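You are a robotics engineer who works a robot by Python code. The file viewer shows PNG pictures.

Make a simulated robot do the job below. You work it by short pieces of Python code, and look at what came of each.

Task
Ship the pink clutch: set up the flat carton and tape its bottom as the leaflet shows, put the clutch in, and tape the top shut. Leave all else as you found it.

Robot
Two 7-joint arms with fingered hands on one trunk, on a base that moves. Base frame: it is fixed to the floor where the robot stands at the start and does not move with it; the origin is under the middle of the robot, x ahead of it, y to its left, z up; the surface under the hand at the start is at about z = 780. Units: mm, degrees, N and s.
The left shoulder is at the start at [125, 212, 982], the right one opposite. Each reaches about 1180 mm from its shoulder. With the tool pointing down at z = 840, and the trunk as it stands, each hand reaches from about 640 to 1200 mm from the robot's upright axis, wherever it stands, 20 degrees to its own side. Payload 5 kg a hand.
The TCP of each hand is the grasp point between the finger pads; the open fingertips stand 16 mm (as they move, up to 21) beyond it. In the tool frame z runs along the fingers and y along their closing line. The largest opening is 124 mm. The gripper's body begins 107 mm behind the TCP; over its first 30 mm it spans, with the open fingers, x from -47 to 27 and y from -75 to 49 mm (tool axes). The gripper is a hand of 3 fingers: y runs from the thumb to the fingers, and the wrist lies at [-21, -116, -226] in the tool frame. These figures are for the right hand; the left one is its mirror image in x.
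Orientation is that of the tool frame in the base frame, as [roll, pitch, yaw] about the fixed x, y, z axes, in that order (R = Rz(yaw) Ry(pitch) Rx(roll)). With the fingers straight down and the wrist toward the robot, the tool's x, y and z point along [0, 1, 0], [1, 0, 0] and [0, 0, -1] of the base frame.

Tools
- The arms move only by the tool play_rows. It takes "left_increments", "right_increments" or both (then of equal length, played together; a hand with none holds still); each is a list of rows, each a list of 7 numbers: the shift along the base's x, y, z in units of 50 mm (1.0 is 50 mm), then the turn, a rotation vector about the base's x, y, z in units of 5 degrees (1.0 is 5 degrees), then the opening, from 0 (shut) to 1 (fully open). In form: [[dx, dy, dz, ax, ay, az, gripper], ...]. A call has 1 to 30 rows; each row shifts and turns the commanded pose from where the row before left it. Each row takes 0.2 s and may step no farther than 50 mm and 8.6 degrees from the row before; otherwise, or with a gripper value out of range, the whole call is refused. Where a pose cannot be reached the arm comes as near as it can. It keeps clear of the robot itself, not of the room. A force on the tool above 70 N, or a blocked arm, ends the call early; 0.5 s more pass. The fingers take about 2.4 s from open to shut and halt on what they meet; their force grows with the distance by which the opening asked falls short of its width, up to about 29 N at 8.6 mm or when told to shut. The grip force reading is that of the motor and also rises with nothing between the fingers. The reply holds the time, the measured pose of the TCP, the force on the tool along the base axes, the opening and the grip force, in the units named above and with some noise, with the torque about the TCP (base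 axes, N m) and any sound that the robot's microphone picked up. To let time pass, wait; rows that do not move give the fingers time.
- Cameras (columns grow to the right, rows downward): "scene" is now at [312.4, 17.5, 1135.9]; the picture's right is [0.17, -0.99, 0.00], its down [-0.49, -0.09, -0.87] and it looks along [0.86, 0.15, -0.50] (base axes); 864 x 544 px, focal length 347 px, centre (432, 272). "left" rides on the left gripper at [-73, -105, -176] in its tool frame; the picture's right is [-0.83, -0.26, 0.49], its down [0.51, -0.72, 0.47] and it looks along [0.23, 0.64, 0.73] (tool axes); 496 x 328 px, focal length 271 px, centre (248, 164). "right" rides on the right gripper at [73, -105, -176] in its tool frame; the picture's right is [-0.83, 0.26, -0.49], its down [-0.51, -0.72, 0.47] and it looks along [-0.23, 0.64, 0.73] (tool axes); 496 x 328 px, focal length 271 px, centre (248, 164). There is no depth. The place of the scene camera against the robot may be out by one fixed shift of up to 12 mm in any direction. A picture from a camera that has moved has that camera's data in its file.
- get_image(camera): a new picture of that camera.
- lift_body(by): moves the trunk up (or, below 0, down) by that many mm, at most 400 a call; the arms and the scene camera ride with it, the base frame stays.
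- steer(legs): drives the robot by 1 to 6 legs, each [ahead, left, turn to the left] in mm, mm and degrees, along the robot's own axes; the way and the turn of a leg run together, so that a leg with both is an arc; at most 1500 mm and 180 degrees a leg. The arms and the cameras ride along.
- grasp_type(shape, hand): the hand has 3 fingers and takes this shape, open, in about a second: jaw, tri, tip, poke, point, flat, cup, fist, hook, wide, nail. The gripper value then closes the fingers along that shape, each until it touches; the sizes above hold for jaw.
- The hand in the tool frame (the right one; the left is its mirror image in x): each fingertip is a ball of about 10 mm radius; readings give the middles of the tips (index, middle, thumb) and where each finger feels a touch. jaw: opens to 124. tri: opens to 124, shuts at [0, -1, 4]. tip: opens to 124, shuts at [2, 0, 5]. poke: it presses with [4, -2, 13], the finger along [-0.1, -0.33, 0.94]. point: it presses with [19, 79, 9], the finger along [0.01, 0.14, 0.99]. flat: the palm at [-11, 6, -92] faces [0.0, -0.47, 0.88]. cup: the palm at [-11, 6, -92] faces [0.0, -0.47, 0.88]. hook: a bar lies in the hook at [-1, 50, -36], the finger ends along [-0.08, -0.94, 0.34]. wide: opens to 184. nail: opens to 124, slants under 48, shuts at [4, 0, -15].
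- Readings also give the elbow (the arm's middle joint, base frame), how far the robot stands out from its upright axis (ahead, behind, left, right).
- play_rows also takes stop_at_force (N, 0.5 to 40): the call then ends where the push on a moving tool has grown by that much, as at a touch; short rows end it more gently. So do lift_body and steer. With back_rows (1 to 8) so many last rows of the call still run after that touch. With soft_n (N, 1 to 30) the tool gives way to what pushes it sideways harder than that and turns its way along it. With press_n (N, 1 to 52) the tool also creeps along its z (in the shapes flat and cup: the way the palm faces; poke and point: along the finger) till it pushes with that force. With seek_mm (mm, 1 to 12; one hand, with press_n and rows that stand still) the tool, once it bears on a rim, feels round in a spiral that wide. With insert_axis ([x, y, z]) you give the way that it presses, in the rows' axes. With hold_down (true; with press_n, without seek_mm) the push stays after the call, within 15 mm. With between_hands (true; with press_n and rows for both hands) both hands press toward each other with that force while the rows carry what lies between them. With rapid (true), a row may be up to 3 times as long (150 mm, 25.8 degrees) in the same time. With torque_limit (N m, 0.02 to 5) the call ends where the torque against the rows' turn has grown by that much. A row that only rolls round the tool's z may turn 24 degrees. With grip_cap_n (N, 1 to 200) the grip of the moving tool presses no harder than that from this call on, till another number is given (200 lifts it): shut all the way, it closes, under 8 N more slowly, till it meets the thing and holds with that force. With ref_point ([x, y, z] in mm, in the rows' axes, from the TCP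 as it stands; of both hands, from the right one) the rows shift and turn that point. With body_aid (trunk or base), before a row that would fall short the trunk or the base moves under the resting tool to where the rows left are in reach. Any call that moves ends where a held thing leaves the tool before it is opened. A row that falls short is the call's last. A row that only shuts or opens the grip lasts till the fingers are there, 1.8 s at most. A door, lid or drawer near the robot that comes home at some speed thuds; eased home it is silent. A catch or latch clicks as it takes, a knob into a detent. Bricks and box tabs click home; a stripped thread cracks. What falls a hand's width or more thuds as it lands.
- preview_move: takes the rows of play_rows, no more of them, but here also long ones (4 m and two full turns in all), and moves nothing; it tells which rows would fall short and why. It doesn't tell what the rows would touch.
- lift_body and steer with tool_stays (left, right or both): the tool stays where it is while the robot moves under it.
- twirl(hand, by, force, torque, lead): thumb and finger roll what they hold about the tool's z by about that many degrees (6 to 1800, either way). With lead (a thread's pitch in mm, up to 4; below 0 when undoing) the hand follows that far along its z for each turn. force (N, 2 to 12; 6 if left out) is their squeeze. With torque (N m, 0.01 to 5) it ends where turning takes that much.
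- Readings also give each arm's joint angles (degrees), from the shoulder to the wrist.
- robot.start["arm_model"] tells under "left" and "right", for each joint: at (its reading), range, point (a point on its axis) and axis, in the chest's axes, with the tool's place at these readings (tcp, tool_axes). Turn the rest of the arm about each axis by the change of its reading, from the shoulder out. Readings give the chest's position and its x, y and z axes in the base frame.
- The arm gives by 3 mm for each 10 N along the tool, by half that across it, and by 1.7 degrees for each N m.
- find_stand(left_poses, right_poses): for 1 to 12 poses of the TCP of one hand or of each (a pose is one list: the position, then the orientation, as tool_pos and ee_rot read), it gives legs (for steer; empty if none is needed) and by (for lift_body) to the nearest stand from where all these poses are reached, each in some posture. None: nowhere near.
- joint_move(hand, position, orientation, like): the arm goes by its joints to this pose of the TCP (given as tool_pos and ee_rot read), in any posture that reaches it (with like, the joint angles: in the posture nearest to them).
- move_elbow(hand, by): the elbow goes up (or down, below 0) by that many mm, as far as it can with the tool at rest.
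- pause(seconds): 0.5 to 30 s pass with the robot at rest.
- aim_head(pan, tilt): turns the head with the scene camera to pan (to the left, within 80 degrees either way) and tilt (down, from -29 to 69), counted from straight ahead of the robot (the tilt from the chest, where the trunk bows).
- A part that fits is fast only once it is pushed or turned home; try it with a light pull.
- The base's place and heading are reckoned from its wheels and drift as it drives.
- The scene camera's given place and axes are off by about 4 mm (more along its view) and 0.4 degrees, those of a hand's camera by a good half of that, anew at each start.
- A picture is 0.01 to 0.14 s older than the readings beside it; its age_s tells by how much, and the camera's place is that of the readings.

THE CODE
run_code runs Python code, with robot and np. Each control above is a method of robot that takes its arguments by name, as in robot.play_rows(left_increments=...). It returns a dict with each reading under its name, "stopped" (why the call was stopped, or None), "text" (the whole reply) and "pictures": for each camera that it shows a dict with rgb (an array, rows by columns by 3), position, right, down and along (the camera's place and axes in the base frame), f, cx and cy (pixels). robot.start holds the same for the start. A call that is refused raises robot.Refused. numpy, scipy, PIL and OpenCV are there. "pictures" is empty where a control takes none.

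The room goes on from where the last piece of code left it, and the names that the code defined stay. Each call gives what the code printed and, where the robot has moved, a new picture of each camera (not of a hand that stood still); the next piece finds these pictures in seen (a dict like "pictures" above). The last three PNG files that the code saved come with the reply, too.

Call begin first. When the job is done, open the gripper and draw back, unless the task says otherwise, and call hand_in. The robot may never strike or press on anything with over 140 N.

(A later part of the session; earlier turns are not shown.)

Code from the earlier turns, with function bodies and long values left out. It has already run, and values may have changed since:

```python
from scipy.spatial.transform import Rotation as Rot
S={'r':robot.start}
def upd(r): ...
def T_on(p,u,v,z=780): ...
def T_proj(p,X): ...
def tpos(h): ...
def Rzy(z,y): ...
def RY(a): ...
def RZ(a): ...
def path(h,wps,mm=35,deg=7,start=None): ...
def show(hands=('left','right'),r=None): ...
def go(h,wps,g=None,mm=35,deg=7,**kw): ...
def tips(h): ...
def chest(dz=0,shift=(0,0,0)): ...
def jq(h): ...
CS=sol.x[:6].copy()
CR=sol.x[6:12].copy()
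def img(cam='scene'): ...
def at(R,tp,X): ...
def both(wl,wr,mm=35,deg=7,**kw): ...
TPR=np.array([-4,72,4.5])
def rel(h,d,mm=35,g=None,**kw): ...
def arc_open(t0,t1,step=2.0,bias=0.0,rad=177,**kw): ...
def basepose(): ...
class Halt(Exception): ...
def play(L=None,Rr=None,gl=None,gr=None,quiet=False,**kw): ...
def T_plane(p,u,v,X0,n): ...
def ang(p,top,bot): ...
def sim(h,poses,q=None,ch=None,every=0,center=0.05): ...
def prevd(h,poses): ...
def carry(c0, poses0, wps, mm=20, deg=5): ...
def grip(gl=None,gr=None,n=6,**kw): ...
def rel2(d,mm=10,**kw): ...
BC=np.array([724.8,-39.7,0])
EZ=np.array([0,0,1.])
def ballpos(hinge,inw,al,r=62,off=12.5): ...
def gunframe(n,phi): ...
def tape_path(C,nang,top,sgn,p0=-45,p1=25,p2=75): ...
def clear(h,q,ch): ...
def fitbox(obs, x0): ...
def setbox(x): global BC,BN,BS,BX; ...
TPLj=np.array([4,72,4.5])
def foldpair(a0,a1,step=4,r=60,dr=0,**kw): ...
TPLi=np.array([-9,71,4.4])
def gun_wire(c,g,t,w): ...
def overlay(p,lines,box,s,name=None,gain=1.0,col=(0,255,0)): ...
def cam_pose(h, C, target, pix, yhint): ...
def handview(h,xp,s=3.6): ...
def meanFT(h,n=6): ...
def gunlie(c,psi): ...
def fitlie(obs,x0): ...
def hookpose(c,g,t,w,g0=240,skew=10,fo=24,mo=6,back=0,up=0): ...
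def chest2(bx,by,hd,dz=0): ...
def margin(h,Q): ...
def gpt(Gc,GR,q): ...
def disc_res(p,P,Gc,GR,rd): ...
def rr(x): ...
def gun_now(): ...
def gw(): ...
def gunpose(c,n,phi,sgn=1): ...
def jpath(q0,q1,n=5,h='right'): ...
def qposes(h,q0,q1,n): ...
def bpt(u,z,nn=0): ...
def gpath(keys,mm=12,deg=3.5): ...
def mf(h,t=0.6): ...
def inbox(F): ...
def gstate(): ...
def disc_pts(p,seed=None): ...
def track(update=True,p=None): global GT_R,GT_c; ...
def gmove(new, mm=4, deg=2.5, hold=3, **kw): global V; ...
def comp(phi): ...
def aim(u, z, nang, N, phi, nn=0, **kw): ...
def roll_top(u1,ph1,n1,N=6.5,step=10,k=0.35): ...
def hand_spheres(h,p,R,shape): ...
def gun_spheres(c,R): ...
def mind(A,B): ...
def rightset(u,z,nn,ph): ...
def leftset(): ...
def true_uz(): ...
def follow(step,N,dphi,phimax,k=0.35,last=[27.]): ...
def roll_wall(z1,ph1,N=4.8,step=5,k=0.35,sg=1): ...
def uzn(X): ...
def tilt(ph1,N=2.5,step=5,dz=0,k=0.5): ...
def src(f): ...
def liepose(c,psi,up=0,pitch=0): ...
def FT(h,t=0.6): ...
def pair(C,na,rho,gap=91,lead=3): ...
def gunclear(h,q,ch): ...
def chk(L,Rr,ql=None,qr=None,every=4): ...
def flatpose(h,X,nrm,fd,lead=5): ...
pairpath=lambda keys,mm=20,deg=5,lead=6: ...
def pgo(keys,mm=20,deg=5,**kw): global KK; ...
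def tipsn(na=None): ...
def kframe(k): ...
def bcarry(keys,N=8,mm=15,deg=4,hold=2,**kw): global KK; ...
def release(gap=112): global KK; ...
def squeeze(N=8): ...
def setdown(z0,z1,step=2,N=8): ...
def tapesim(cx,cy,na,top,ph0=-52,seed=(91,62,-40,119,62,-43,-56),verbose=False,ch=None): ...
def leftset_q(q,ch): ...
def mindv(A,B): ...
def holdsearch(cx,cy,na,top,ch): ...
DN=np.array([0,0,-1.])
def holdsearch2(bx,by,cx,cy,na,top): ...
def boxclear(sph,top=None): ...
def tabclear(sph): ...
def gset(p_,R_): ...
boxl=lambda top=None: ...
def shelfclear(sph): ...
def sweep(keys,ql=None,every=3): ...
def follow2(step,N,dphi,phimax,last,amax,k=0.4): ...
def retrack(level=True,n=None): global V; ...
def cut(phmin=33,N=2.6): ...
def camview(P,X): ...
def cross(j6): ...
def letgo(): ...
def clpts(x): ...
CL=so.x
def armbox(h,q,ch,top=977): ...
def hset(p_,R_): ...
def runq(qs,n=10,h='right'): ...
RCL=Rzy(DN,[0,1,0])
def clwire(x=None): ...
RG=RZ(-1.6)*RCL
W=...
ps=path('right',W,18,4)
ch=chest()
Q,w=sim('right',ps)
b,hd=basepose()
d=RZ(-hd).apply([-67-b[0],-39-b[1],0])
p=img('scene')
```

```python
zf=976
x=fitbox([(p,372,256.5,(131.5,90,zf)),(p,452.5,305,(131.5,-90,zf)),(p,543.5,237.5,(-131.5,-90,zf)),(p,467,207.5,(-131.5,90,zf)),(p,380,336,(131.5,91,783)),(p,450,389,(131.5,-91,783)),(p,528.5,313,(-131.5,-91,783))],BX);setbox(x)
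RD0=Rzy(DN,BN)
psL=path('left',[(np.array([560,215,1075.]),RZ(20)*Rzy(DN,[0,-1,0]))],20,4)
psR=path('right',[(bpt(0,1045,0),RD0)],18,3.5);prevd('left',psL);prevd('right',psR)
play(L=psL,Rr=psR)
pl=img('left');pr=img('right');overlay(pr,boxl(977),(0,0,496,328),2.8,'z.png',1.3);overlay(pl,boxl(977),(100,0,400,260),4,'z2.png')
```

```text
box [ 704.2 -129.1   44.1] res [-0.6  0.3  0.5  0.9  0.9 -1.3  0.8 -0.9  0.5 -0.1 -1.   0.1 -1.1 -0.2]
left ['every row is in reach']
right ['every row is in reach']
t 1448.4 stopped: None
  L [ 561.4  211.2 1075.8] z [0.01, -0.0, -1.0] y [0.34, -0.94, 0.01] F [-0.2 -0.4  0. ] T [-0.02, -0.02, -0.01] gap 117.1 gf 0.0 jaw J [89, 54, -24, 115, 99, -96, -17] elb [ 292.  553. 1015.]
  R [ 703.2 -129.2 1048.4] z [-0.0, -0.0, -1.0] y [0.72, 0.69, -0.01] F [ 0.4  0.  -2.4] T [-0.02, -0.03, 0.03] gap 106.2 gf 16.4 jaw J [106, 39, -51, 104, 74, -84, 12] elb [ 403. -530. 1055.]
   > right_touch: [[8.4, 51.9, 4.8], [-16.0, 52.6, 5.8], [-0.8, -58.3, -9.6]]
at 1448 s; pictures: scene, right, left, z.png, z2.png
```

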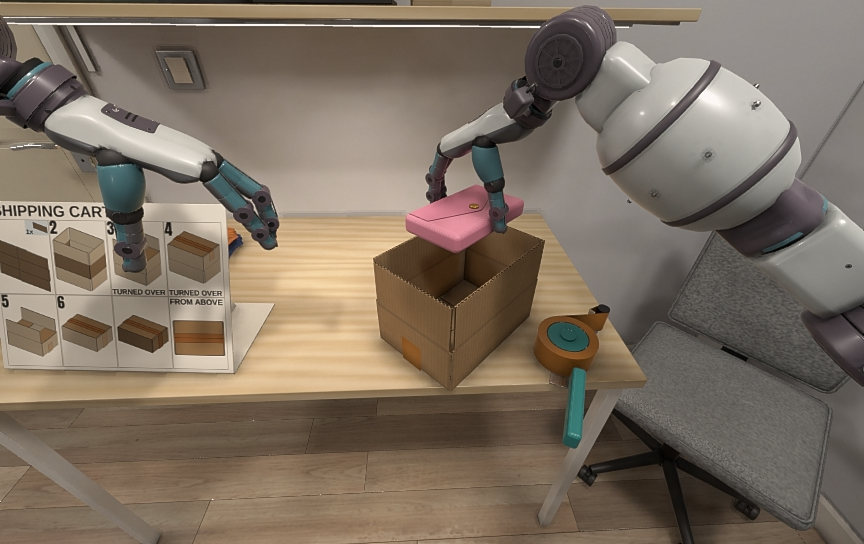

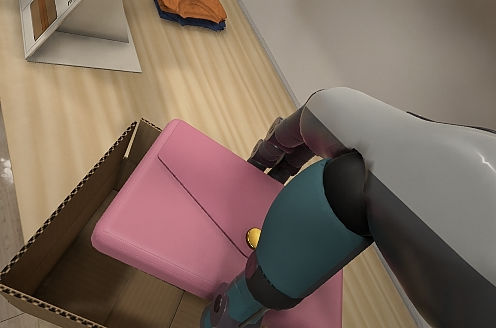

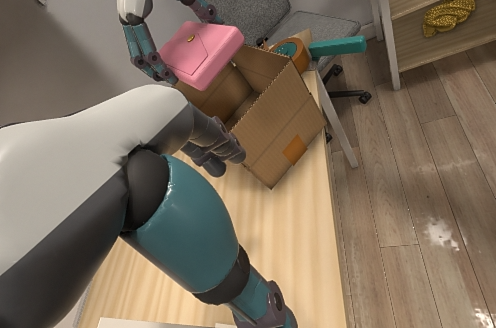

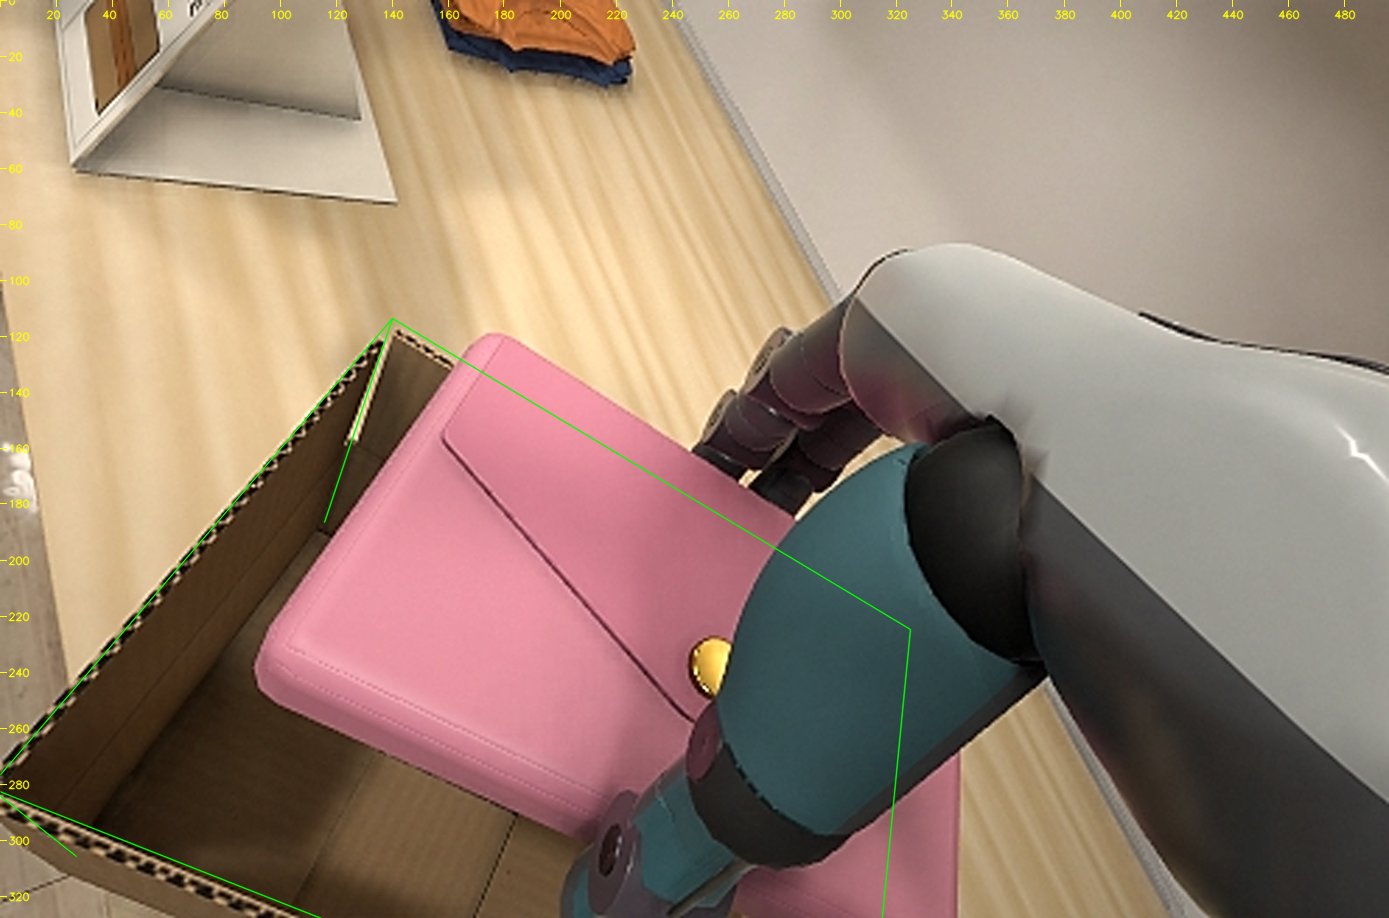

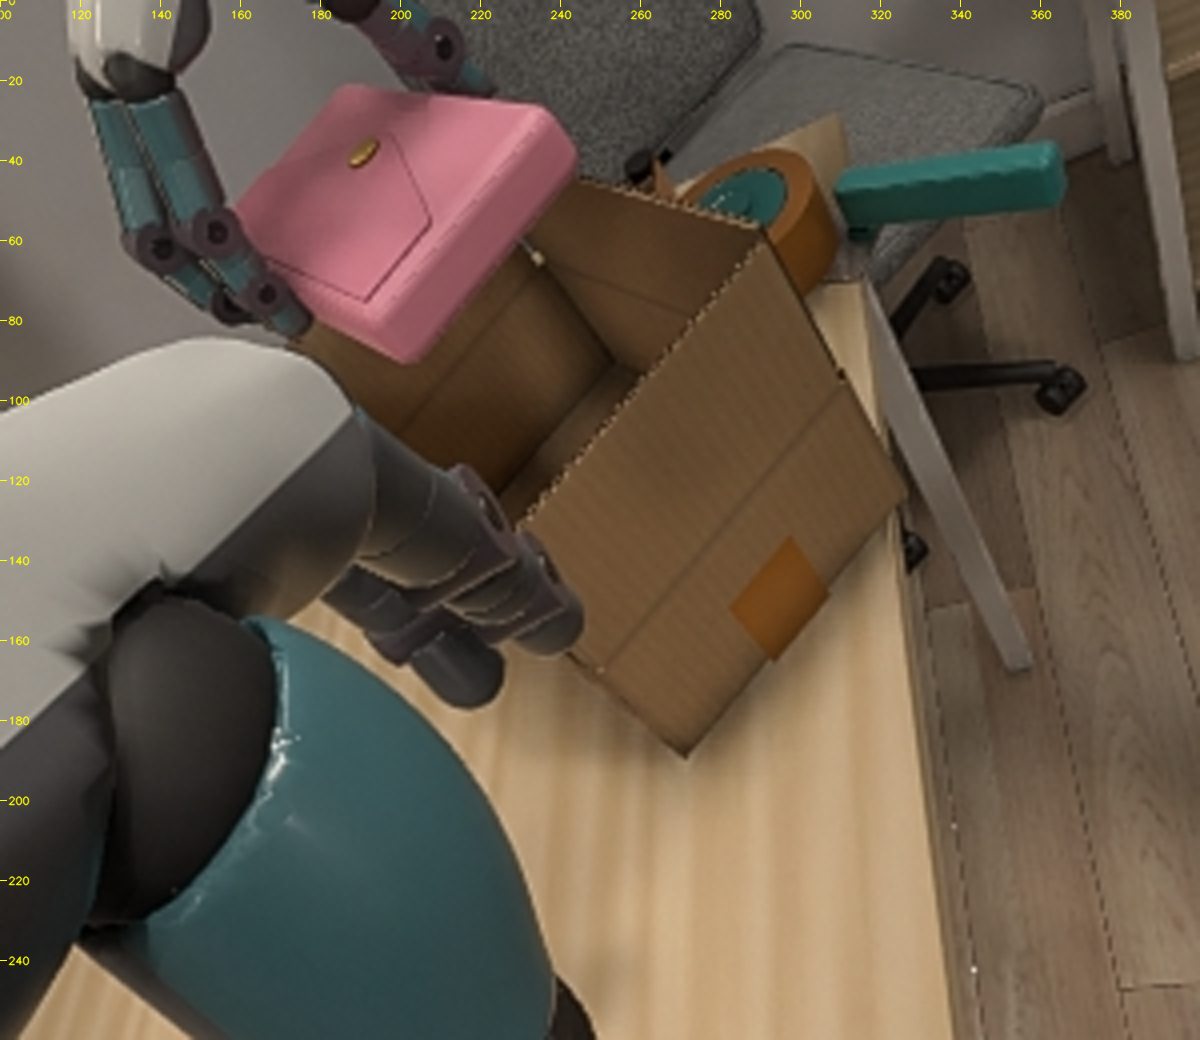

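```python
for nm,u,v in(('+n flap',142,118.5),('+n flap',160,130.5),('-n flap',2,287.5),('-n flap',60,310),('-n flap',100,324),('near short',136,122.5),('near short',2,276)): print(nm,uzn(T_on(pr,u,v,976)))
print('hinge gap +n',uzn(T_plane(pr,125,157.5,bpt(131,0,0),BS)),'floor corner',uzn(T_on(pr,114,190,788)))
print(T_proj(pl,bpt(131.5,783,91)),T_proj(pl,bpt(131.5,783,-91)),T_proj(pl,bpt(131.5,976,-91)))
print('left cam',uzn(T_on(pl,271,189,783)),uzn(T_on(pl,326.5,123.5,783)),uzn(T_on(pl,290,56.5,976)))
print(S['r']['right_fingertips'])
```

```text
+n flap [126.9 976.   86.4]
+n flap [104.7 976.   85. ]
-n flap [126.1 976.  -92.8]
-n flap [ 87.7 976.  -92.7]
-n flap [ 59.4 976.  -91.8]
near short [129.  976.   77.8]
near short [130.7 976.  -87.1]
hinge gap +n [131.  884.4  86.7] floor corner [129.8 788.   81.3]
[489.9 722.4] [455.2 552.8] [569.5 586.3]
left cam [1996.2  783.   189.5] [112202.8    783.  117373.1] [3087.   976.  2969.8]
[[8.4, 59.1, 5.3], [-15.8, 60.5, 5.7], [-1.6, -67.1, 3.1]]
at 1448 s; pictures: none, as the robot has not moved
```

```python
CLUTCH=CL.copy()
np.set_printoptions(precision=3)
for k in('CAL','CS','CR','CA','CU'):
    v=globals()[k];print(k,type(v),(v if isinstance(v,np.ndarray) else str(v)[:200]))
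print(getattr(CR,'base',None),getattr(CS,'base',None))
np.set_printoptions(precision=1)
```

```text
CAL <class 'list'> [({'position': array([ 303.1,  -92.8, 1150.8]), 'right': array([-0.293, -0.956,  0.   ]), 'down': array([-0.358,  0.11 , -0.927]), 'along': array([ 0.886, -0.271, -0.375]), 'f': 347.3, 'cx': 432.0, 'c
CS <class 'numpy.ndarray'> [-10.161  -1.446   0.605  -0.457  -0.173  -0.437]
CR <class 'numpy.ndarray'> [-0.271 -2.261  0.953 -0.101  0.066 -0.261]
CA <class 'numpy.ndarray'> [0.99  0.141 0.   ]
CU <class 'numpy.ndarray'> [-0.141  0.99   0.   ]
None None
at 1448 s; pictures: none, as the robot has not moved
```

```python
import linecache
CL=np.zeros(6);pl=img('left')
print('left cam',uzn(T_on(pl,271,189,783)),uzn(T_on(pl,326.5,123.5,783)),uzn(T_on(pl,290,56.5,976)))
c_=BC-BN*3-BS*1;setbox([c_[0],c_[1],BX[2]]);print(BX)
Rd=Rot.from_rotvec(BS*np.radians(10))*Rzy(DN,BN)
go('right',[(bpt(0,1015,-5.5),Rd)],mm=10,deg=2.5,quiet=True);print(uzn(tpos('right')),[uzn(t) for t in tips('right')])
go('right',[(bpt(0,890,-5.5),Rd)],mm=5,stop_at_force=3);print(uzn(tpos('right')))
```

```text
left cam [130.9 783.   89.4] [131.4 783.  -95.1] [129.3 976.  -90.8]
[ 702.7 -131.9   44.1]
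[  -1.  1011.7   -5.1] [array([  7.5, 996.4,  52.2]), array([-16.7, 995.8,  53.6]), array([  -1. , 1020.1,  -71.5])]
t 1458.1 stopped: None
  R [ 700.8 -135.6  890.9] z [-0.12, -0.12, -0.98] y [0.71, 0.68, -0.17] F [-0.4 -0.3 -2.7] T [0.01, 0.02, 0.0] gap 106.1 gf 16.1 jaw J [98, 38, -58, 101, 69, -82, 10] elb [ 386. -528. 1004.]
   > right_touch: [[8.6, 52.9, 4.4], [-15.8, 51.7, 5.7], [1.7, -57.8, -9.5]]
[ -1.3 890.9  -4. ]
at 1458 s; pictures: scene, right
```

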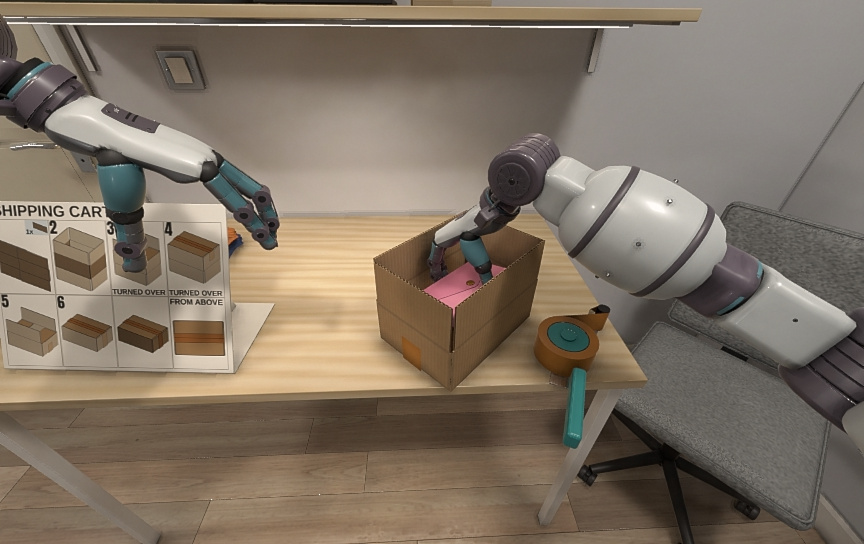

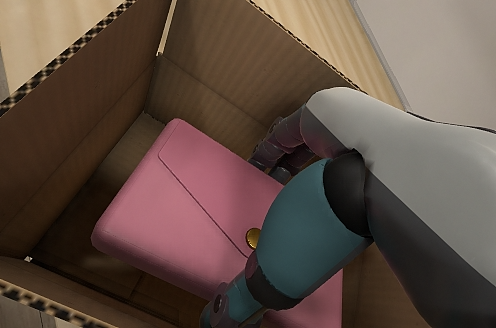

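```python
r=upd(robot.move_elbow(hand='right',by=80));print(armbox('right',jq('right'),chest()))
go('right',[(bpt(0,834,-5.5),Rd)],mm=5,stop_at_force=2.8,quiet=True);print(uzn(tpos('right')),FT('right')[0],S['r']['stopped'],armbox('right',jq('right'),chest()))
for z in np.arange(830,811,-2.5):
    go('right',[(bpt(0,z,-5.5),Rd)],mm=5,quiet=True);F,Tq=FT('right');print(uzn(tpos('right')),inbox(F),np.round(inbox(Tq),2).tolist())
    if F[2]>-1.0: break
show(['right'])
```

```text
91.2036901147967
[  1.1 832.9  -5.3] [ 0.3  0.5 -2.5] None 34.27322763135817
[ -1.9 830.2  -5.5] [ 0.1 -0.2 -2.4] [-0.04, 0.03, 0.0]
[  1.1 826.7  -7.2] [-0.2 -0.3 -2.6] [0.05, -0.03, 0.01]
[ -0.2 825.   -5.1] [ 0.2  0.3 -2.8] [-0.0, 0.03, -0.04]
[  0.3 822.6  -5.4] [ 0.4  0.1 -2.7] [-0.0, 0.01, -0.02]
[ -0.1 820.5  -5.1] [ 0.1 -0.3 -2.1] [-0.04, -0.05, 0.0]
[ -0.8 819.   -5.2] [-0.1 -0.6  1.6] [-0.21, -0.1, -0.03]
t 1471.9 stopped: None
  R [ 699.6 -136.1  819. ] z [-0.12, -0.11, -0.99] y [0.71, 0.69, -0.17] F [-0.7  0.3  2. ] T [0.08, -0.22, -0.03] gap 105.6 gf 16.0 jaw J [106, 42, -77, 100, 72, -66, 13] elb [ 378. -549. 1047.]
   > left_mean force: [-0.05, -0.05, -0.06]
   > right_mean force: [-0.47, -0.35, 1.58]
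   > right_touch: [[7.9, 51.4, 4.7], [-15.8, 51.7, 4.7], [-0.1, -57.1, -9.5]]
at 1472 s; pictures: scene, right
```

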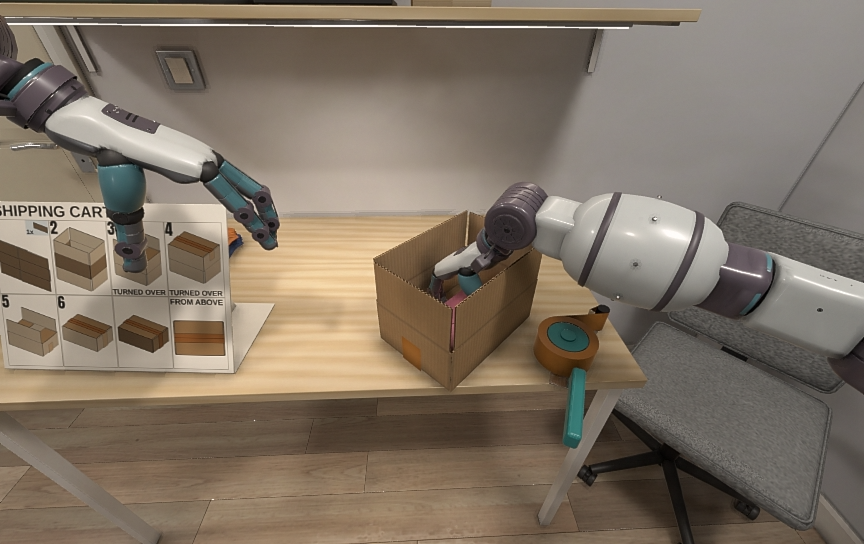

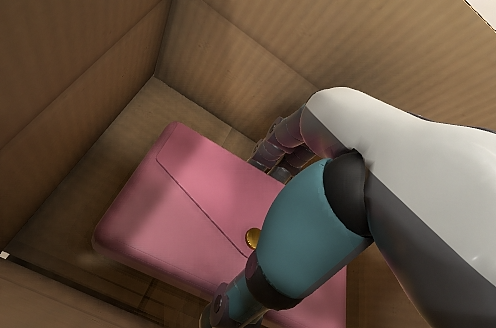

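```python
for g in(0.88,0.92,0.955):
    grip(gr=g,n=4,quiet=True);F,Tq=FT('right');print(g,S['r']['right_finger_gap'],inbox(F),S['r'].get('right_touch'),[l for l in S['r']['text'].split('\n') if 'heard' in l])
show(['right'])
```

```text
0.88 110.1 [-0.2 -0.3  0.2] None []
0.92 112.0 [ 0.1 -0.9 -0.3] [None, [-15.0, 89.3, -50.8], None] []
0.955 116.2 [ 0.  -1.5 -0.3] [None, [-14.7, 90.4, -52.6], None] []
t 1479.7 stopped: None
  R [ 698.2 -136.   818.9] z [-0.12, -0.11, -0.99] y [0.71, 0.69, -0.17] F [ 0.5 -1.  -0.2] T [-0.01, 0.02, -0.04] gap 116.2 gf 0.1 jaw J [106, 42, -77, 101, 72, -66, 13] elb [ 378. -549. 1047.]
   > left_mean force: [0.15, 0.07, -0.14]
   > right_mean force: [-1.32, -0.64, -0.26]
   > right_touch: [-, [-14.7, 90.4, -52.6], -]
at 1480 s; pictures: scene, right
```

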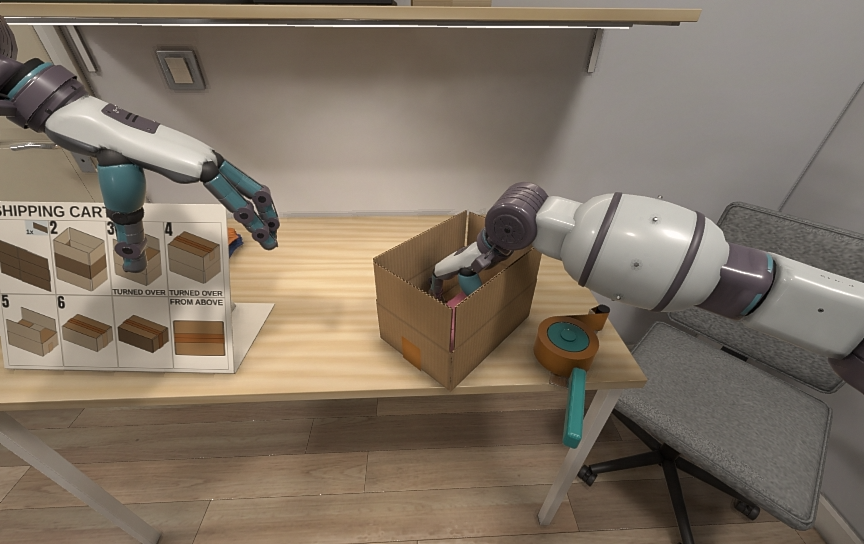

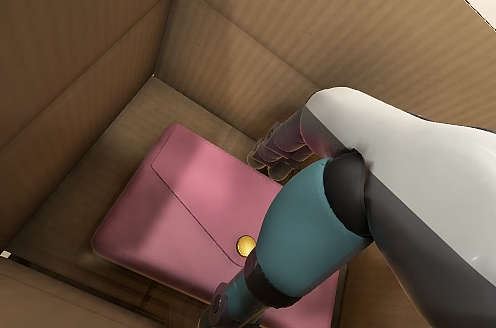

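```python
go('right',[(bpt(0,826,-8.5),Rd),(bpt(0,852,-9),Rd)],mm=4,stop_at_force=3,quiet=True);print(FT('right')[0],S['r'].get('right_touch'),S['r']['stopped'])
go('right',[(bpt(0,875,-6),Rd)],g=0.6,mm=4,quiet=True);print(FT('right')[0],S['r'].get('right_touch'))
go('right',[(bpt(0,1030,-6),Rd)],g=0.6,mm=15,grip_cap_n=200)
pr=img('right');p=img('scene');pl=img('left');overlay(pr,boxl(977),(0,0,496,328),2.8,'z.png',1.4);overlay(p,boxl(977),(340,170,600,410),3.6,'z2.png')
```

```text
[ 0.1 -0.4  0. ] [None, [-15.3, 90.0, -52.1], None] None
[-0.2 -0.2 -0.4] None
t 1490.0 stopped: None
  R [ 699.6 -136.4 1030.8] z [-0.12, -0.12, -0.98] y [0.71, 0.68, -0.17] F [ 0.  -0.7  0.2] T [0.02, -0.02, 0.0] gap 73.0 gf 0.2 jaw J [120, 41, -71, 99, 84, -81, 13] elb [ 404. -540. 1141.]
at 1490 s; pictures: scene, right, z.png, z2.png
```

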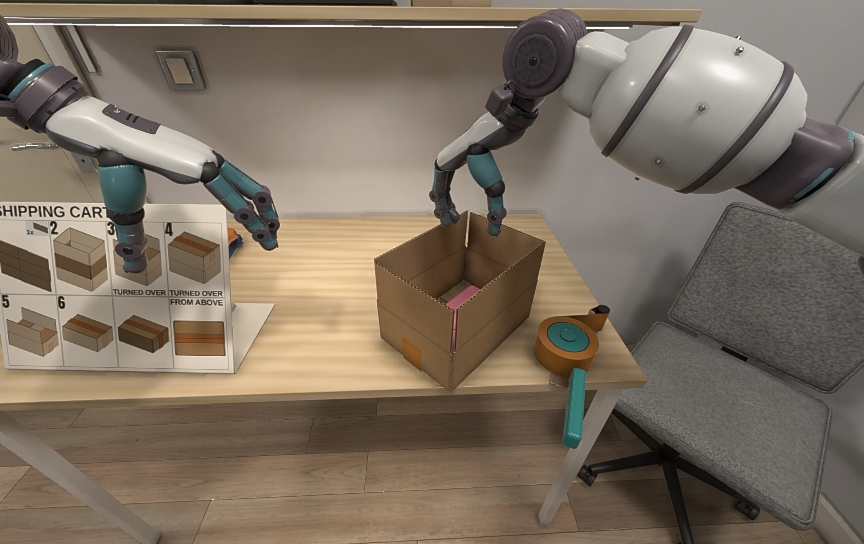

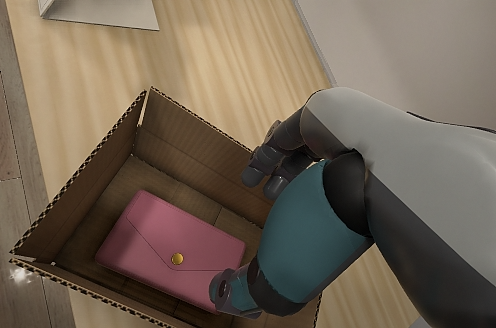

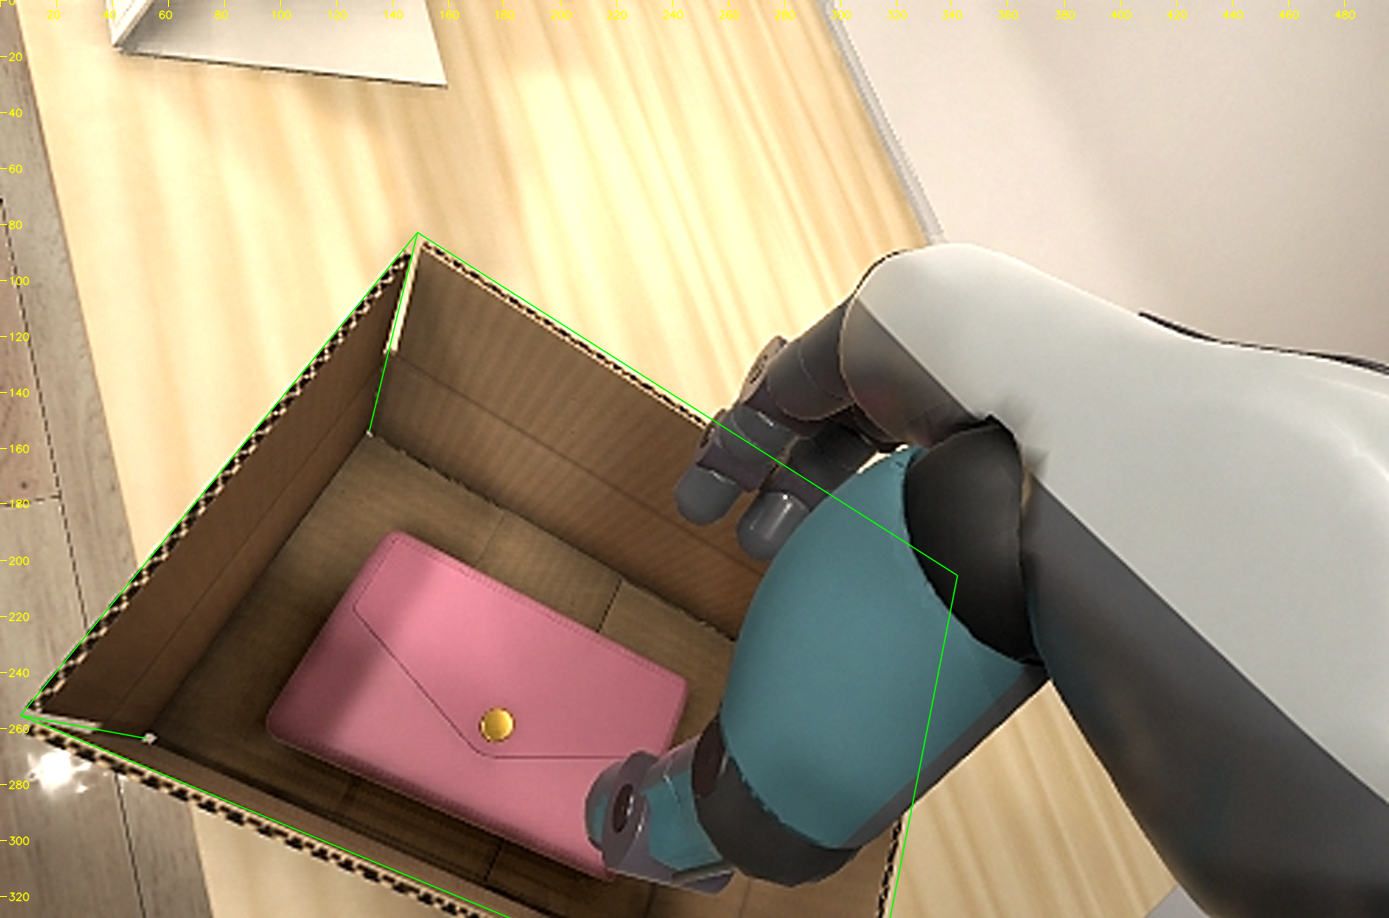

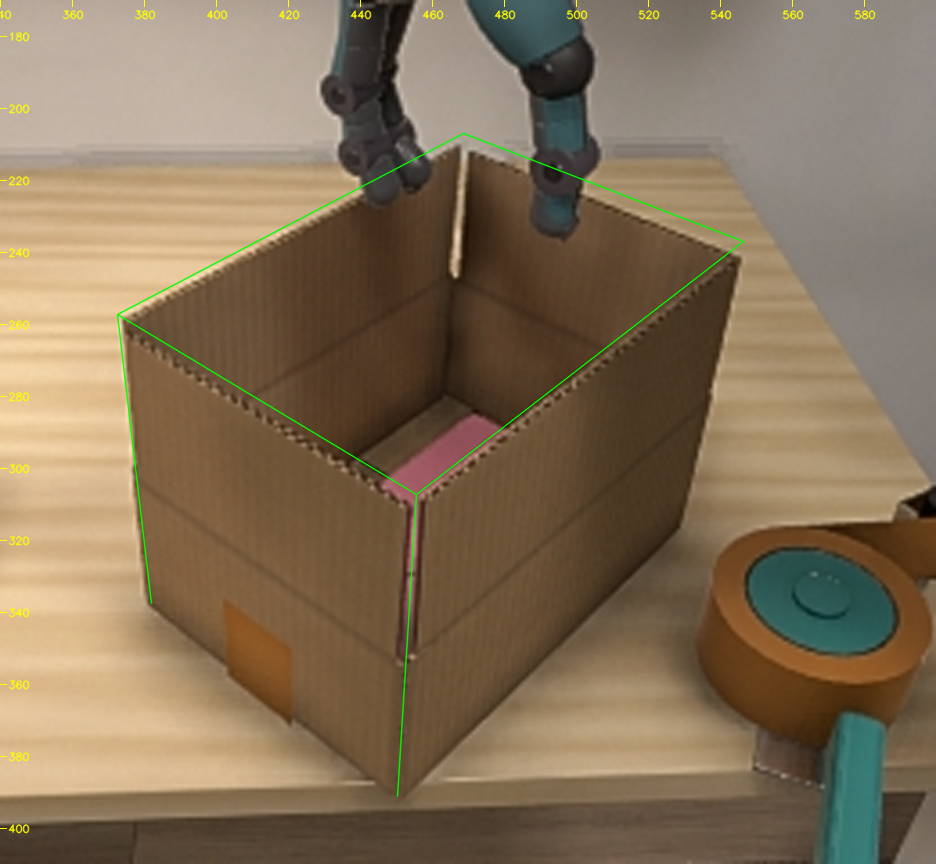

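```python
hL=bpt(131,882,0);hR=bpt(-131,882,0)
RL=Rzy(DN,-BS);RR=Rot.from_rotvec(-BS*np.radians(8))*RZ(-6)*Rzy(DN,BS)
def foldS(als,r=60,off=12.5): return [at(RL,TPLj,ballpos(hL,-BS,a,r,off)) for a in als],[at(RR,TPR,ballpos(hR,BS,a,r,off)) for a in als]
L0,R0_=foldS([0],off=32)
wl=[(L0[0][0]+EZ*75,RL),L0[0]];wr=[(tpos('right')+[20,-60,5],None),(R0_[0][0]+EZ*70,RR),R0_[0]]
Lf,Rf=foldS(np.arange(-4,113,8))
ch=chest()
for h,w,f in(('left',wl,Lf),('right',wr,Rf)):
    ps=path(h,w,25,5)+f;Q,e=sim(h,ps);print(h,e)
    for i in range(0,len(Q),4): print('  ',ps[i][0].round(),Q[i].round(),'%.0f %s'%clear(h,Q[i],ch),round(armbox(h,Q[i],ch)))
    prevd(h,path(h,w,45,8)+f[::2])
```

```text
left 1.3607225554639152e-05
   [ 559.  189. 1069.] [ 90.  55. -28. 117.  97. -92. -12.] 208 leaf 379
   [ 546.  100. 1042.] [ 96.  53. -40. 126.  85. -85.  10.] 213 leaf 321
   [536.  34. 996.] [ 99.  49. -52. 130.  73. -82.  28.] 206 leaf 263
   [553.  17. 947.] [ 98.  48. -58. 128.  67. -77.  28.] 184 leaf2 211
   [576.  -7. 942.] [101.  45. -62. 125.  66. -76.  28.] 167 leaf 184
   [594. -25. 921.] [102.  43. -65. 122.  64. -73.  29.] 153 leaf 151
   [601. -33. 888.] [100.  42. -68. 120.  61. -71.  29.] 136 leaf2 120
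left ['every row is in reach']
right 0.005195554287772802
   [ 706. -156. 1032.] [120.  42. -71.  98.  85. -81.  11.] 166 shelf 215
   [ 735. -209. 1033.] [119.  44. -69.  92.  91. -80.  -7.] 130 shelf 224
   [ 765. -234. 1029.] [117.  42. -66.  82. 100. -82. -34.] 82 shelf 209
   [ 796. -259. 1024.] [117.  38. -64.  68. 106. -90. -60.] 31 shelf 195
   [ 826. -284. 1020.] [ 119.   32.  -65.   51.  110. -100.  -86.] -10 shelf 185
   [ 857. -309. 1015.] [ 125.   19.  -70.   20.  108. -114. -119.] -12 shelf 181
   [ 846. -298.  944.] [ 118.   24.  -69.   34.  110. -108. -115.] 59 shelf 129
   [ 823. -273.  944.] [ 117.   29.  -70.   46.  113. -104. -108.] 59 shelf 125
   [ 803. -253.  926.] [ 115.   31.  -71.   54.  114. -101. -104.] 80 shelf 110
   [ 793. -242.  895.] [ 112.   32.  -71.   57.  114.  -98. -103.] 112 shelf 91
right ['every row is in reach']
at 1493 s; pictures: scene
```

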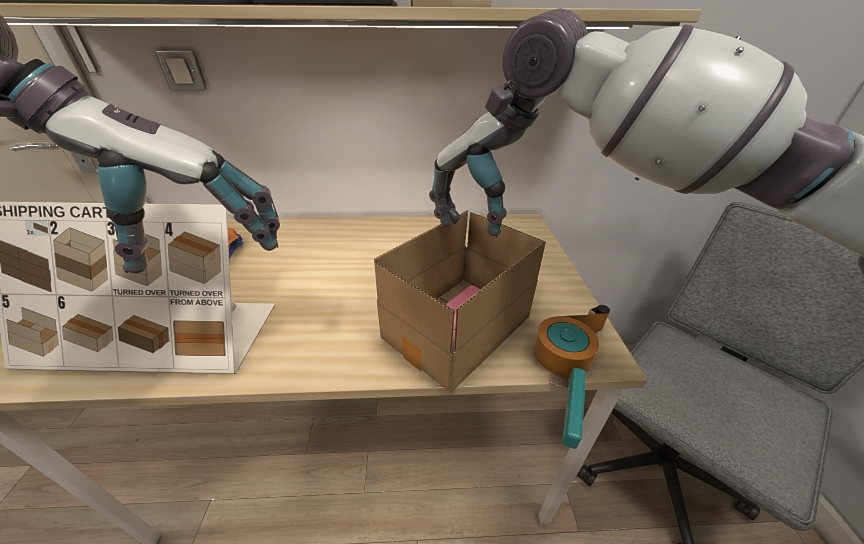

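```python
TPRi=np.array([8.5,71,4.3])
RR=Rot.from_rotvec(-BS*np.radians(12))*RZ(-18)*Rzy(DN,BS)
def foldS(als,r=60,off=12.5): return [at(RL,TPLj,ballpos(hL,-BS,a,r,off)) for a in als],[at(RR,TPRi,ballpos(hR,BS,a,r,off-0.5)) for a in als]
L0,R0_=foldS([0],off=32)
wl=[(L0[0][0]+EZ*75,RL),(L0[0][0]+EZ*55,RL),(L0[0][0]+EZ*20,RL),L0[0]]
wr=[at(RR,TPRi,bpt(-60,1022,-85)),at(RR,TPRi,bpt(-168,1005,-100)),at(RR,TPRi,bpt(-166,942,-85)),R0_[0]]
Lf,Rf=foldS(np.arange(-4,113,8))
ps=path('right',wr,25,5)+Rf;Q,e=sim('right',ps);print(e)
for i in range(0,len(Q),3): print('  ',ps[i][0].round(),Q[i].round(),'%.0f %s'%clear('right',Q[i],ch),'hand-box',round(boxclear([(ps[i][0]+ps[i][1].apply(t),11) for t in((9,71,4),(-16,72,5),(0,-72,2))],977)))
prevd('right',path('right',wr,45,8)+Rf[::2])
```

```text
0.00013653087164402705
   [ 701. -147. 1030.] [119.  42. -70.  99.  86. -80.   7.] 170 shelf hand-box 27
   [ 705. -179. 1029.] [116.  45. -67.  97.  93. -77. -13.] 157 shelf hand-box 30
   [ 710. -210. 1027.] [114.  47. -64.  93. 101. -79. -34.] 140 shelf hand-box 33
   [ 714. -242. 1026.] [112.  47. -61.  88. 109. -83. -53.] 120 shelf hand-box 34
   [ 719. -274. 1024.] [111.  47. -59.  82. 114. -90. -72.] 98 shelf hand-box 35
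   [ 735. -312. 1020.] [112.  46. -59.  74. 117. -97. -86.] 72 shelf hand-box 31
   [ 773. -365. 1010.] [ 114.   44.  -62.   62.  117. -101.  -95.] 44 shelf hand-box 24
   [ 792. -375.  964.] [ 113.   42.  -64.   56.  116. -100. -101.] 65 shelf hand-box 23
   [ 825. -340.  943.] [ 114.   36.  -65.   49.  114.  -99. -103.] 71 shelf hand-box 20
   [ 843. -298.  942.] [ 114.   31.  -65.   46.  113.  -98. -102.] 68 shelf hand-box 3
   [ 826. -280.  944.] [113.  34. -64.  53. 113. -96. -98.] 70 shelf hand-box -11
   [ 809. -263.  935.] [111.  35. -64.  59. 113. -94. -95.] 84 shelf hand-box -11
   [ 797. -250.  917.] [109.  36. -64.  63. 113. -91. -93.] 105 shelf hand-box -11
   [ 790. -243.  893.] [107.  37. -64.  65. 112. -90. -93.] 130 shelf hand-box -11
right ['every row is in reach']
at 1495 s; pictures: scene
```

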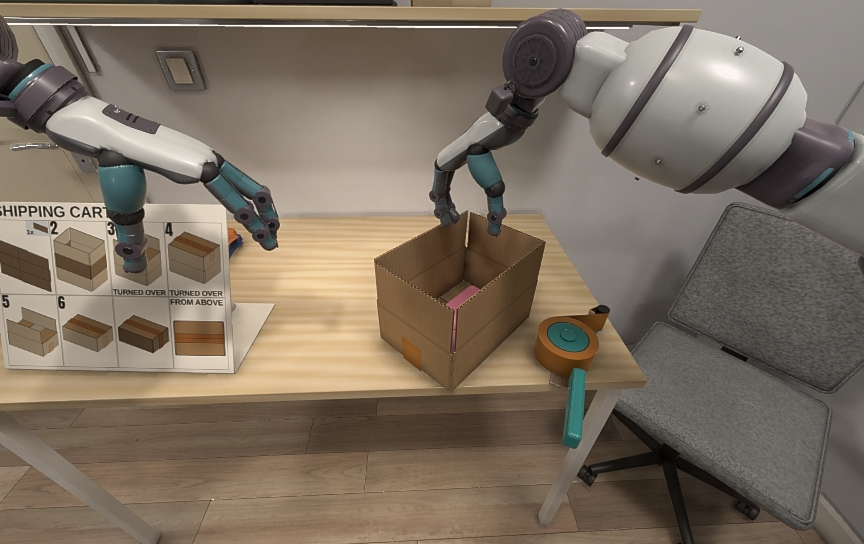

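```python
both(wl,wr,gl=1,gr=1,mm=20,deg=5)
print([uzn(t) for t in tips('left')[:2]],[uzn(t) for t in tips('right')[:2]])
Lf,Rf=foldS(np.arange(-12,46,3.0));play(L=Lf,Rr=Rf,quiet=True);upd(robot.pause(seconds=0.8));show()
```

```text
t 1503.0 stopped: None
  L [534.1  38.7 946. ] z [-0.0, -0.0, -1.0] y [0.69, -0.72, -0.0] F [-0.5  0.2  0.4] T [-0.04, -0.01, 0.03] gap 117.1 gf 0.1 jaw J [84, 44, -41, 132, 65, -88, 23] elb [326. 489. 943.]
  R [ 851.2 -309.7  946.2] z [0.15, 0.15, -0.98] y [-0.45, 0.89, 0.07] F [ 0.  -0.1  0.6] T [0.0, 0.02, 0.01] gap 117.6 gf 0.1 jaw J [114, 29, -60, 42, 108, -101, -104] elb [ 452. -460. 1100.]
[array([169.3, 941.9, -11.9]), array([167.4, 941.3,  12.9])] [array([-160.9,  945.4,   -2.9]), array([-167.5,  949.8,   20.3])]
t 1508.3 stopped: None
  L [581.  -11.3 939.9] z [0.01, -0.01, -1.0] y [0.7, -0.71, 0.01] F [-3.8  2.6  2. ] T [-0.15, -0.06, 0.01] gap 116.9 gf 0.1 jaw J [87, 37, -45, 124, 60, -88, 22] elb [365. 434. 934.]
  R [ 808.4 -261.3  932.9] z [0.15, 0.16, -0.98] y [-0.45, 0.89, 0.08] F [ 1.8 -0.4  3.3] T [0.17, 0.19, -0.03] gap 116.9 gf 0.0 jaw J [109, 34, -60, 59, 111, -95, -94] elb [ 425. -500. 1068.]
   > left_mean force: [-1.67, 3.37, 2.39]
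   > left_touch: [[-14.3, 79.5, 11.2], [9.6, 75.0, 15.4], -]
   > right_mean force: [0.84, -1.33, 2.95]
   > right_touch: [[13.5, 77.9, 11.9], -, -]
at 1508 s; pictures: scene, right, left
```

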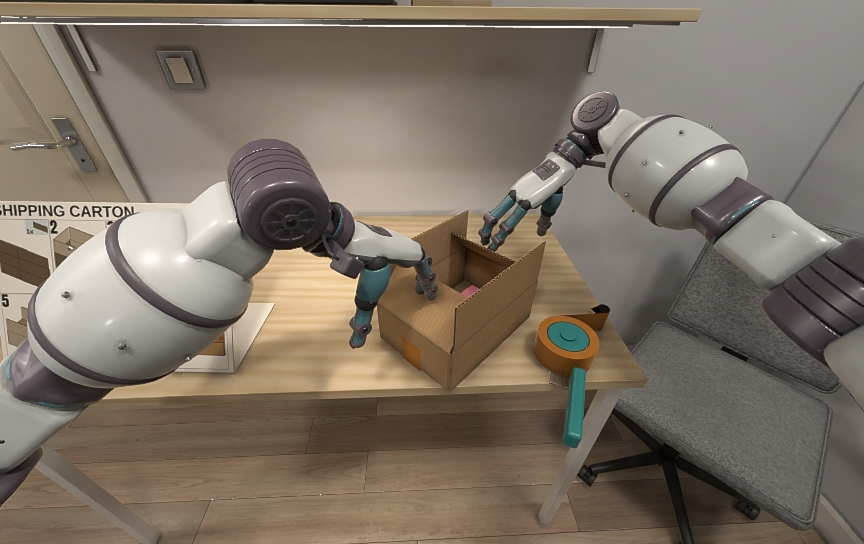

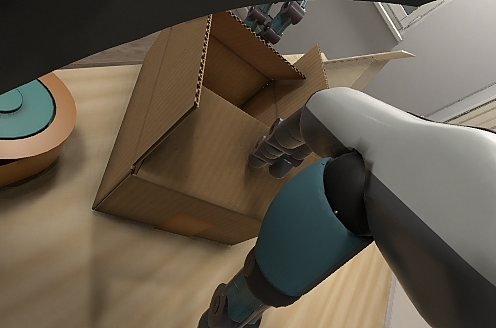

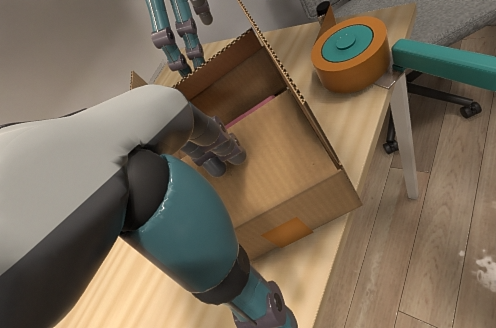

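```python
Lf,Rf=foldS(np.arange(48,91,3.0));play(L=Lf,Rr=Rf,quiet=True);upd(robot.pause(seconds=0.8));show()
if max(np.linalg.norm(S['r'][h+'_force']) for h in('left','right'))<9:
    Lf,Rf=foldS(np.arange(92,113,2.5));play(L=Lf,Rr=Rf,quiet=True,stop_at_force=6);upd(robot.pause(seconds=1));show()
```

```text
t 1514.7 stopped: None
  L [601.9 -34.5 897.1] z [0.01, 0.0, -1.0] y [0.69, -0.72, 0.0] F [ 0.2 -0.7  2.1] T [-0.12, -0.17, 0.01] gap 116.8 gf 0.2 jaw J [85, 34, -48, 120, 56, -85, 20] elb [366. 413. 919.]
  R [ 792.6 -244.5  893.6] z [0.15, 0.14, -0.98] y [-0.44, 0.9, 0.06] F [ 1.8 -0.4  3.2] T [0.17, 0.08, -0.03] gap 117.3 gf 0.0 jaw J [106, 36, -61, 65, 110, -91, -93] elb [ 411. -513. 1048.]
   > left_mean force: [-0.11, -0.03, 2.64]
   > left_touch: [-, [10.9, 75.5, 16.1], -]
   > right_mean force: [0.2, 0.82, 3.69]
   > right_touch: [[10.1, 71.3, 12.6], -, -]
t 1518.0 stopped: None
  L [600.  -33.  875.8] z [-0.01, -0.0, -1.0] y [0.69, -0.72, -0.0] F [-0.3 -0.6  2.3] T [-0.11, -0.16, -0.04] gap 121.3 gf 0.0 jaw J [83, 35, -49, 120, 55, -83, 20] elb [359. 423. 910.]
  R [ 788.4 -240.1  872.6] z [0.15, 0.14, -0.98] y [-0.44, 0.89, 0.06] F [-2.4  3.2  3.7] T [0.19, 0.12, -0.02] gap 121.4 gf 0.0 jaw J [104, 36, -61, 65, 110, -90, -94] elb [ 409. -508. 1034.]
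   > left_mean force: [0.14, -0.15, 2.67]
   > left_touch: [-, [20.9, 75.3, 14.7], -]
   > right_mean force: [-0.78, 2.11, 3.37]
   > right_touch: [[8.7, 60.2, 13.7], -, -]
at 1518 s; pictures: scene, right, left
```

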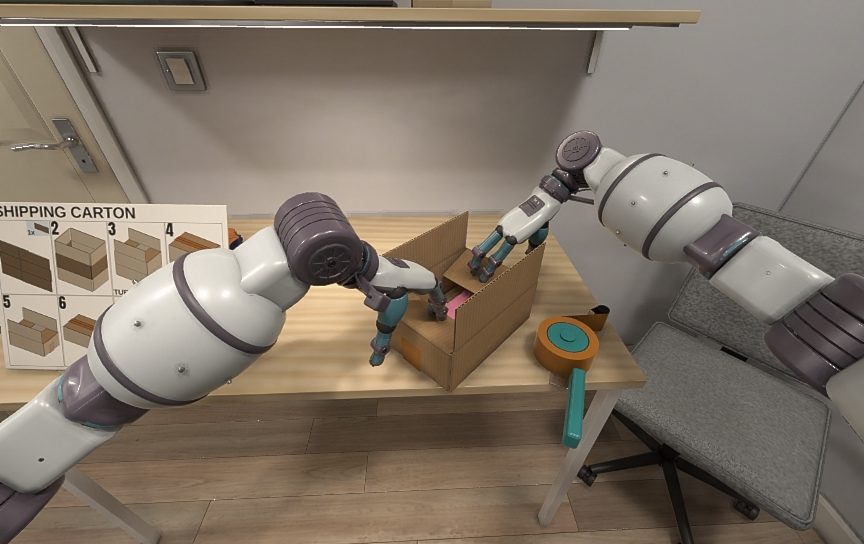

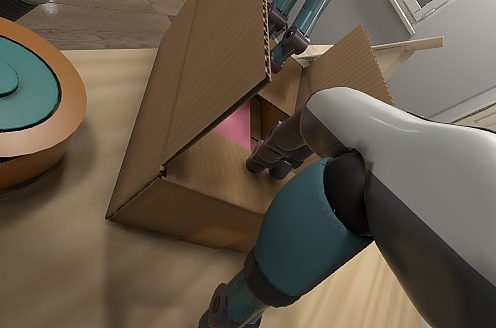

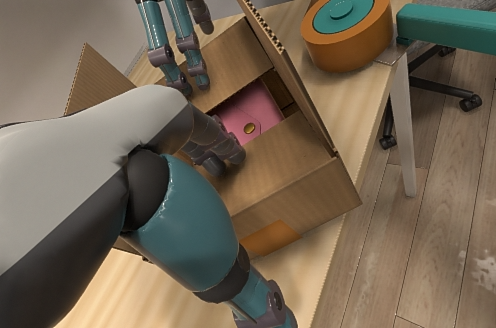

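```python
Lf,Rf=foldS(np.arange(108,66,-4.0));play(L=Lf,Rr=Rf,quiet=True)
both([at(RL,TPLj,bpt(85,960,0)),at(RL,TPLj,bpt(90,1012,0))],[at(RR,TPRi,bpt(-78,960,0)),at(RR,TPRi,bpt(-62,1005,-5))],mm=15)
RL2=RZ(-18)*RY(-10)*Rzy(DN,[0,-1,0]);RR2=Rzy(DN,BN)
hL2=bpt(15,885,89.5);hR2=bpt(-10,885,-89.5)
def foldL(als,r=60): return [at(RL2,TPLi,ballpos(hL2,-BN,a,r,12)) for a in als],[at(RR2,TPR,ballpos(hR2,BN,a,r,12.5)) for a in als]
wl=[at(RL2,TPLi,bpt(60,1010,100)),at(RL2,TPLi,bpt(30,1000,128)),at(RL2,TPLi,bpt(15,945,124))]
wr=[at(RR2,TPR,bpt(-30,1015,-90)),at(RR2,TPR,bpt(-10,1005,-128)),at(RR2,TPR,bpt(-10,945,-122))]
Lf,Rf=foldL(np.arange(-4,89,8));ch=chest()
for h,w,f in(('left',wl,Lf),('right',wr,Rf)):
    ps=path(h,w,25,5)+f;Q,e=sim(h,ps);print(h,e);sx=1 if h=='right' else -1
    for i in range(0,len(Q),3): print('  ',ps[i][0].round(),Q[i].round(),'%.0f %s'%clear(h,Q[i],ch),'hand-box',round(boxclear([(ps[i][0]+ps[i][1].apply(np.array(t)*[sx,1,1]),11) for t in((9,71,4),(-16,72,5),(0,-72,2))],977)))
    prevd(h,path(h,w,45,8)+f[::2])
```

```text
t 1523.2 stopped: None
  L [ 586.5  -19.1 1015.8] z [0.0, -0.0, -1.0] y [0.7, -0.72, 0.0] F [-0.4  0.1  0.6] T [0.01, -0.04, -0.02] gap 121.4 gf 0.1 jaw J [94, 34, -43, 122, 66, -94, 24] elb [403. 416. 977.]
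  R [ 780.9 -241.3 1006.2] z [0.15, 0.15, -0.98] y [-0.45, 0.89, 0.07] F [-0.1 -0.  -0.4] T [0.0, 0.02, -0.02] gap 119.0 gf 0.0 jaw J [112, 37, -58, 67, 113, -96, -86] elb [ 418. -516. 1094.]
left 1.482294670477938e-05
   [ 600.  -14. 1016.] [ 96.  35. -44. 119.  69. -90.  18.] 153 leaf hand-box 24
   [ 641.    1. 1016.] [ 99.  37. -48. 111.  79. -83.  -2.] 121 leaf hand-box 25
   [ 681.   16. 1016.] [102.  37. -50. 101.  88. -82. -23.] 90 leaf hand-box 25
   [ 722.   31. 1016.] [106.  35. -52.  91.  96. -84. -44.] 65 leaf hand-box 24
   [ 763.   46. 1016.] [110.  32. -55.  78. 102. -90. -65.] 54 leaf hand-box 23
   [806.  39. 988.] [111.  28. -58.  69. 102. -89. -71.] 39 leaf hand-box 24
   [798.  17. 950.] [109.  28. -60.  71. 102. -85. -70.] 22 leaf hand-box 3
   [780.  -0. 951.] [109.  28. -61.  75. 102. -83. -67.] 30 leaf hand-box -11
   [763. -17. 942.] [108.  29. -62.  79. 101. -81. -65.] 35 leaf hand-box -11
   [750. -29. 924.] [107.  29. -63.  81. 100. -79. -63.] 35 leaf hand-box -11
left ['every row is in reach']
right 1.8238584024614986e-05
   [ 769. -243. 1007.] [111.  39. -58.  72. 113. -93. -80.] 55 shelf hand-box 19
   [ 734. -247. 1010.] [109.  46. -58.  84. 111. -84. -63.] 106 shelf hand-box 22
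   [ 699. -252. 1012.] [108.  52. -58.  95. 106. -76. -45.] 160 shelf hand-box 24
   [ 663. -256. 1015.] [108.  58. -59. 105. 100. -71. -25.] 214 shelf hand-box 26
   [ 628. -260. 1018.] [108.  62. -60. 113.  92. -70.  -5.] 266 shelf hand-box 27
   [ 584. -269. 1014.] [108.  67. -60. 122.  88. -70.   9.] 320 shelf hand-box 26
   [ 566. -273.  970.] [104.  70. -61. 125.  85. -66.   9.] 340 table hand-box 21
   [ 585. -254.  950.] [103.  67. -62. 123.  82. -65.  10.] 315 table hand-box -5
   [ 603. -237.  948.] [103.  63. -63. 121.  80. -66.  11.] 302 table hand-box -11
   [ 619. -221.  936.] [103.  60. -64. 119.  78. -66.  12.] 285 table hand-box -11
   [ 631. -210.  916.] [101.  58. -65. 117.  76. -65.  12.] 266 table hand-box -11
right ['every row is in reach']
at 1523 s; pictures: scene, right, left
```

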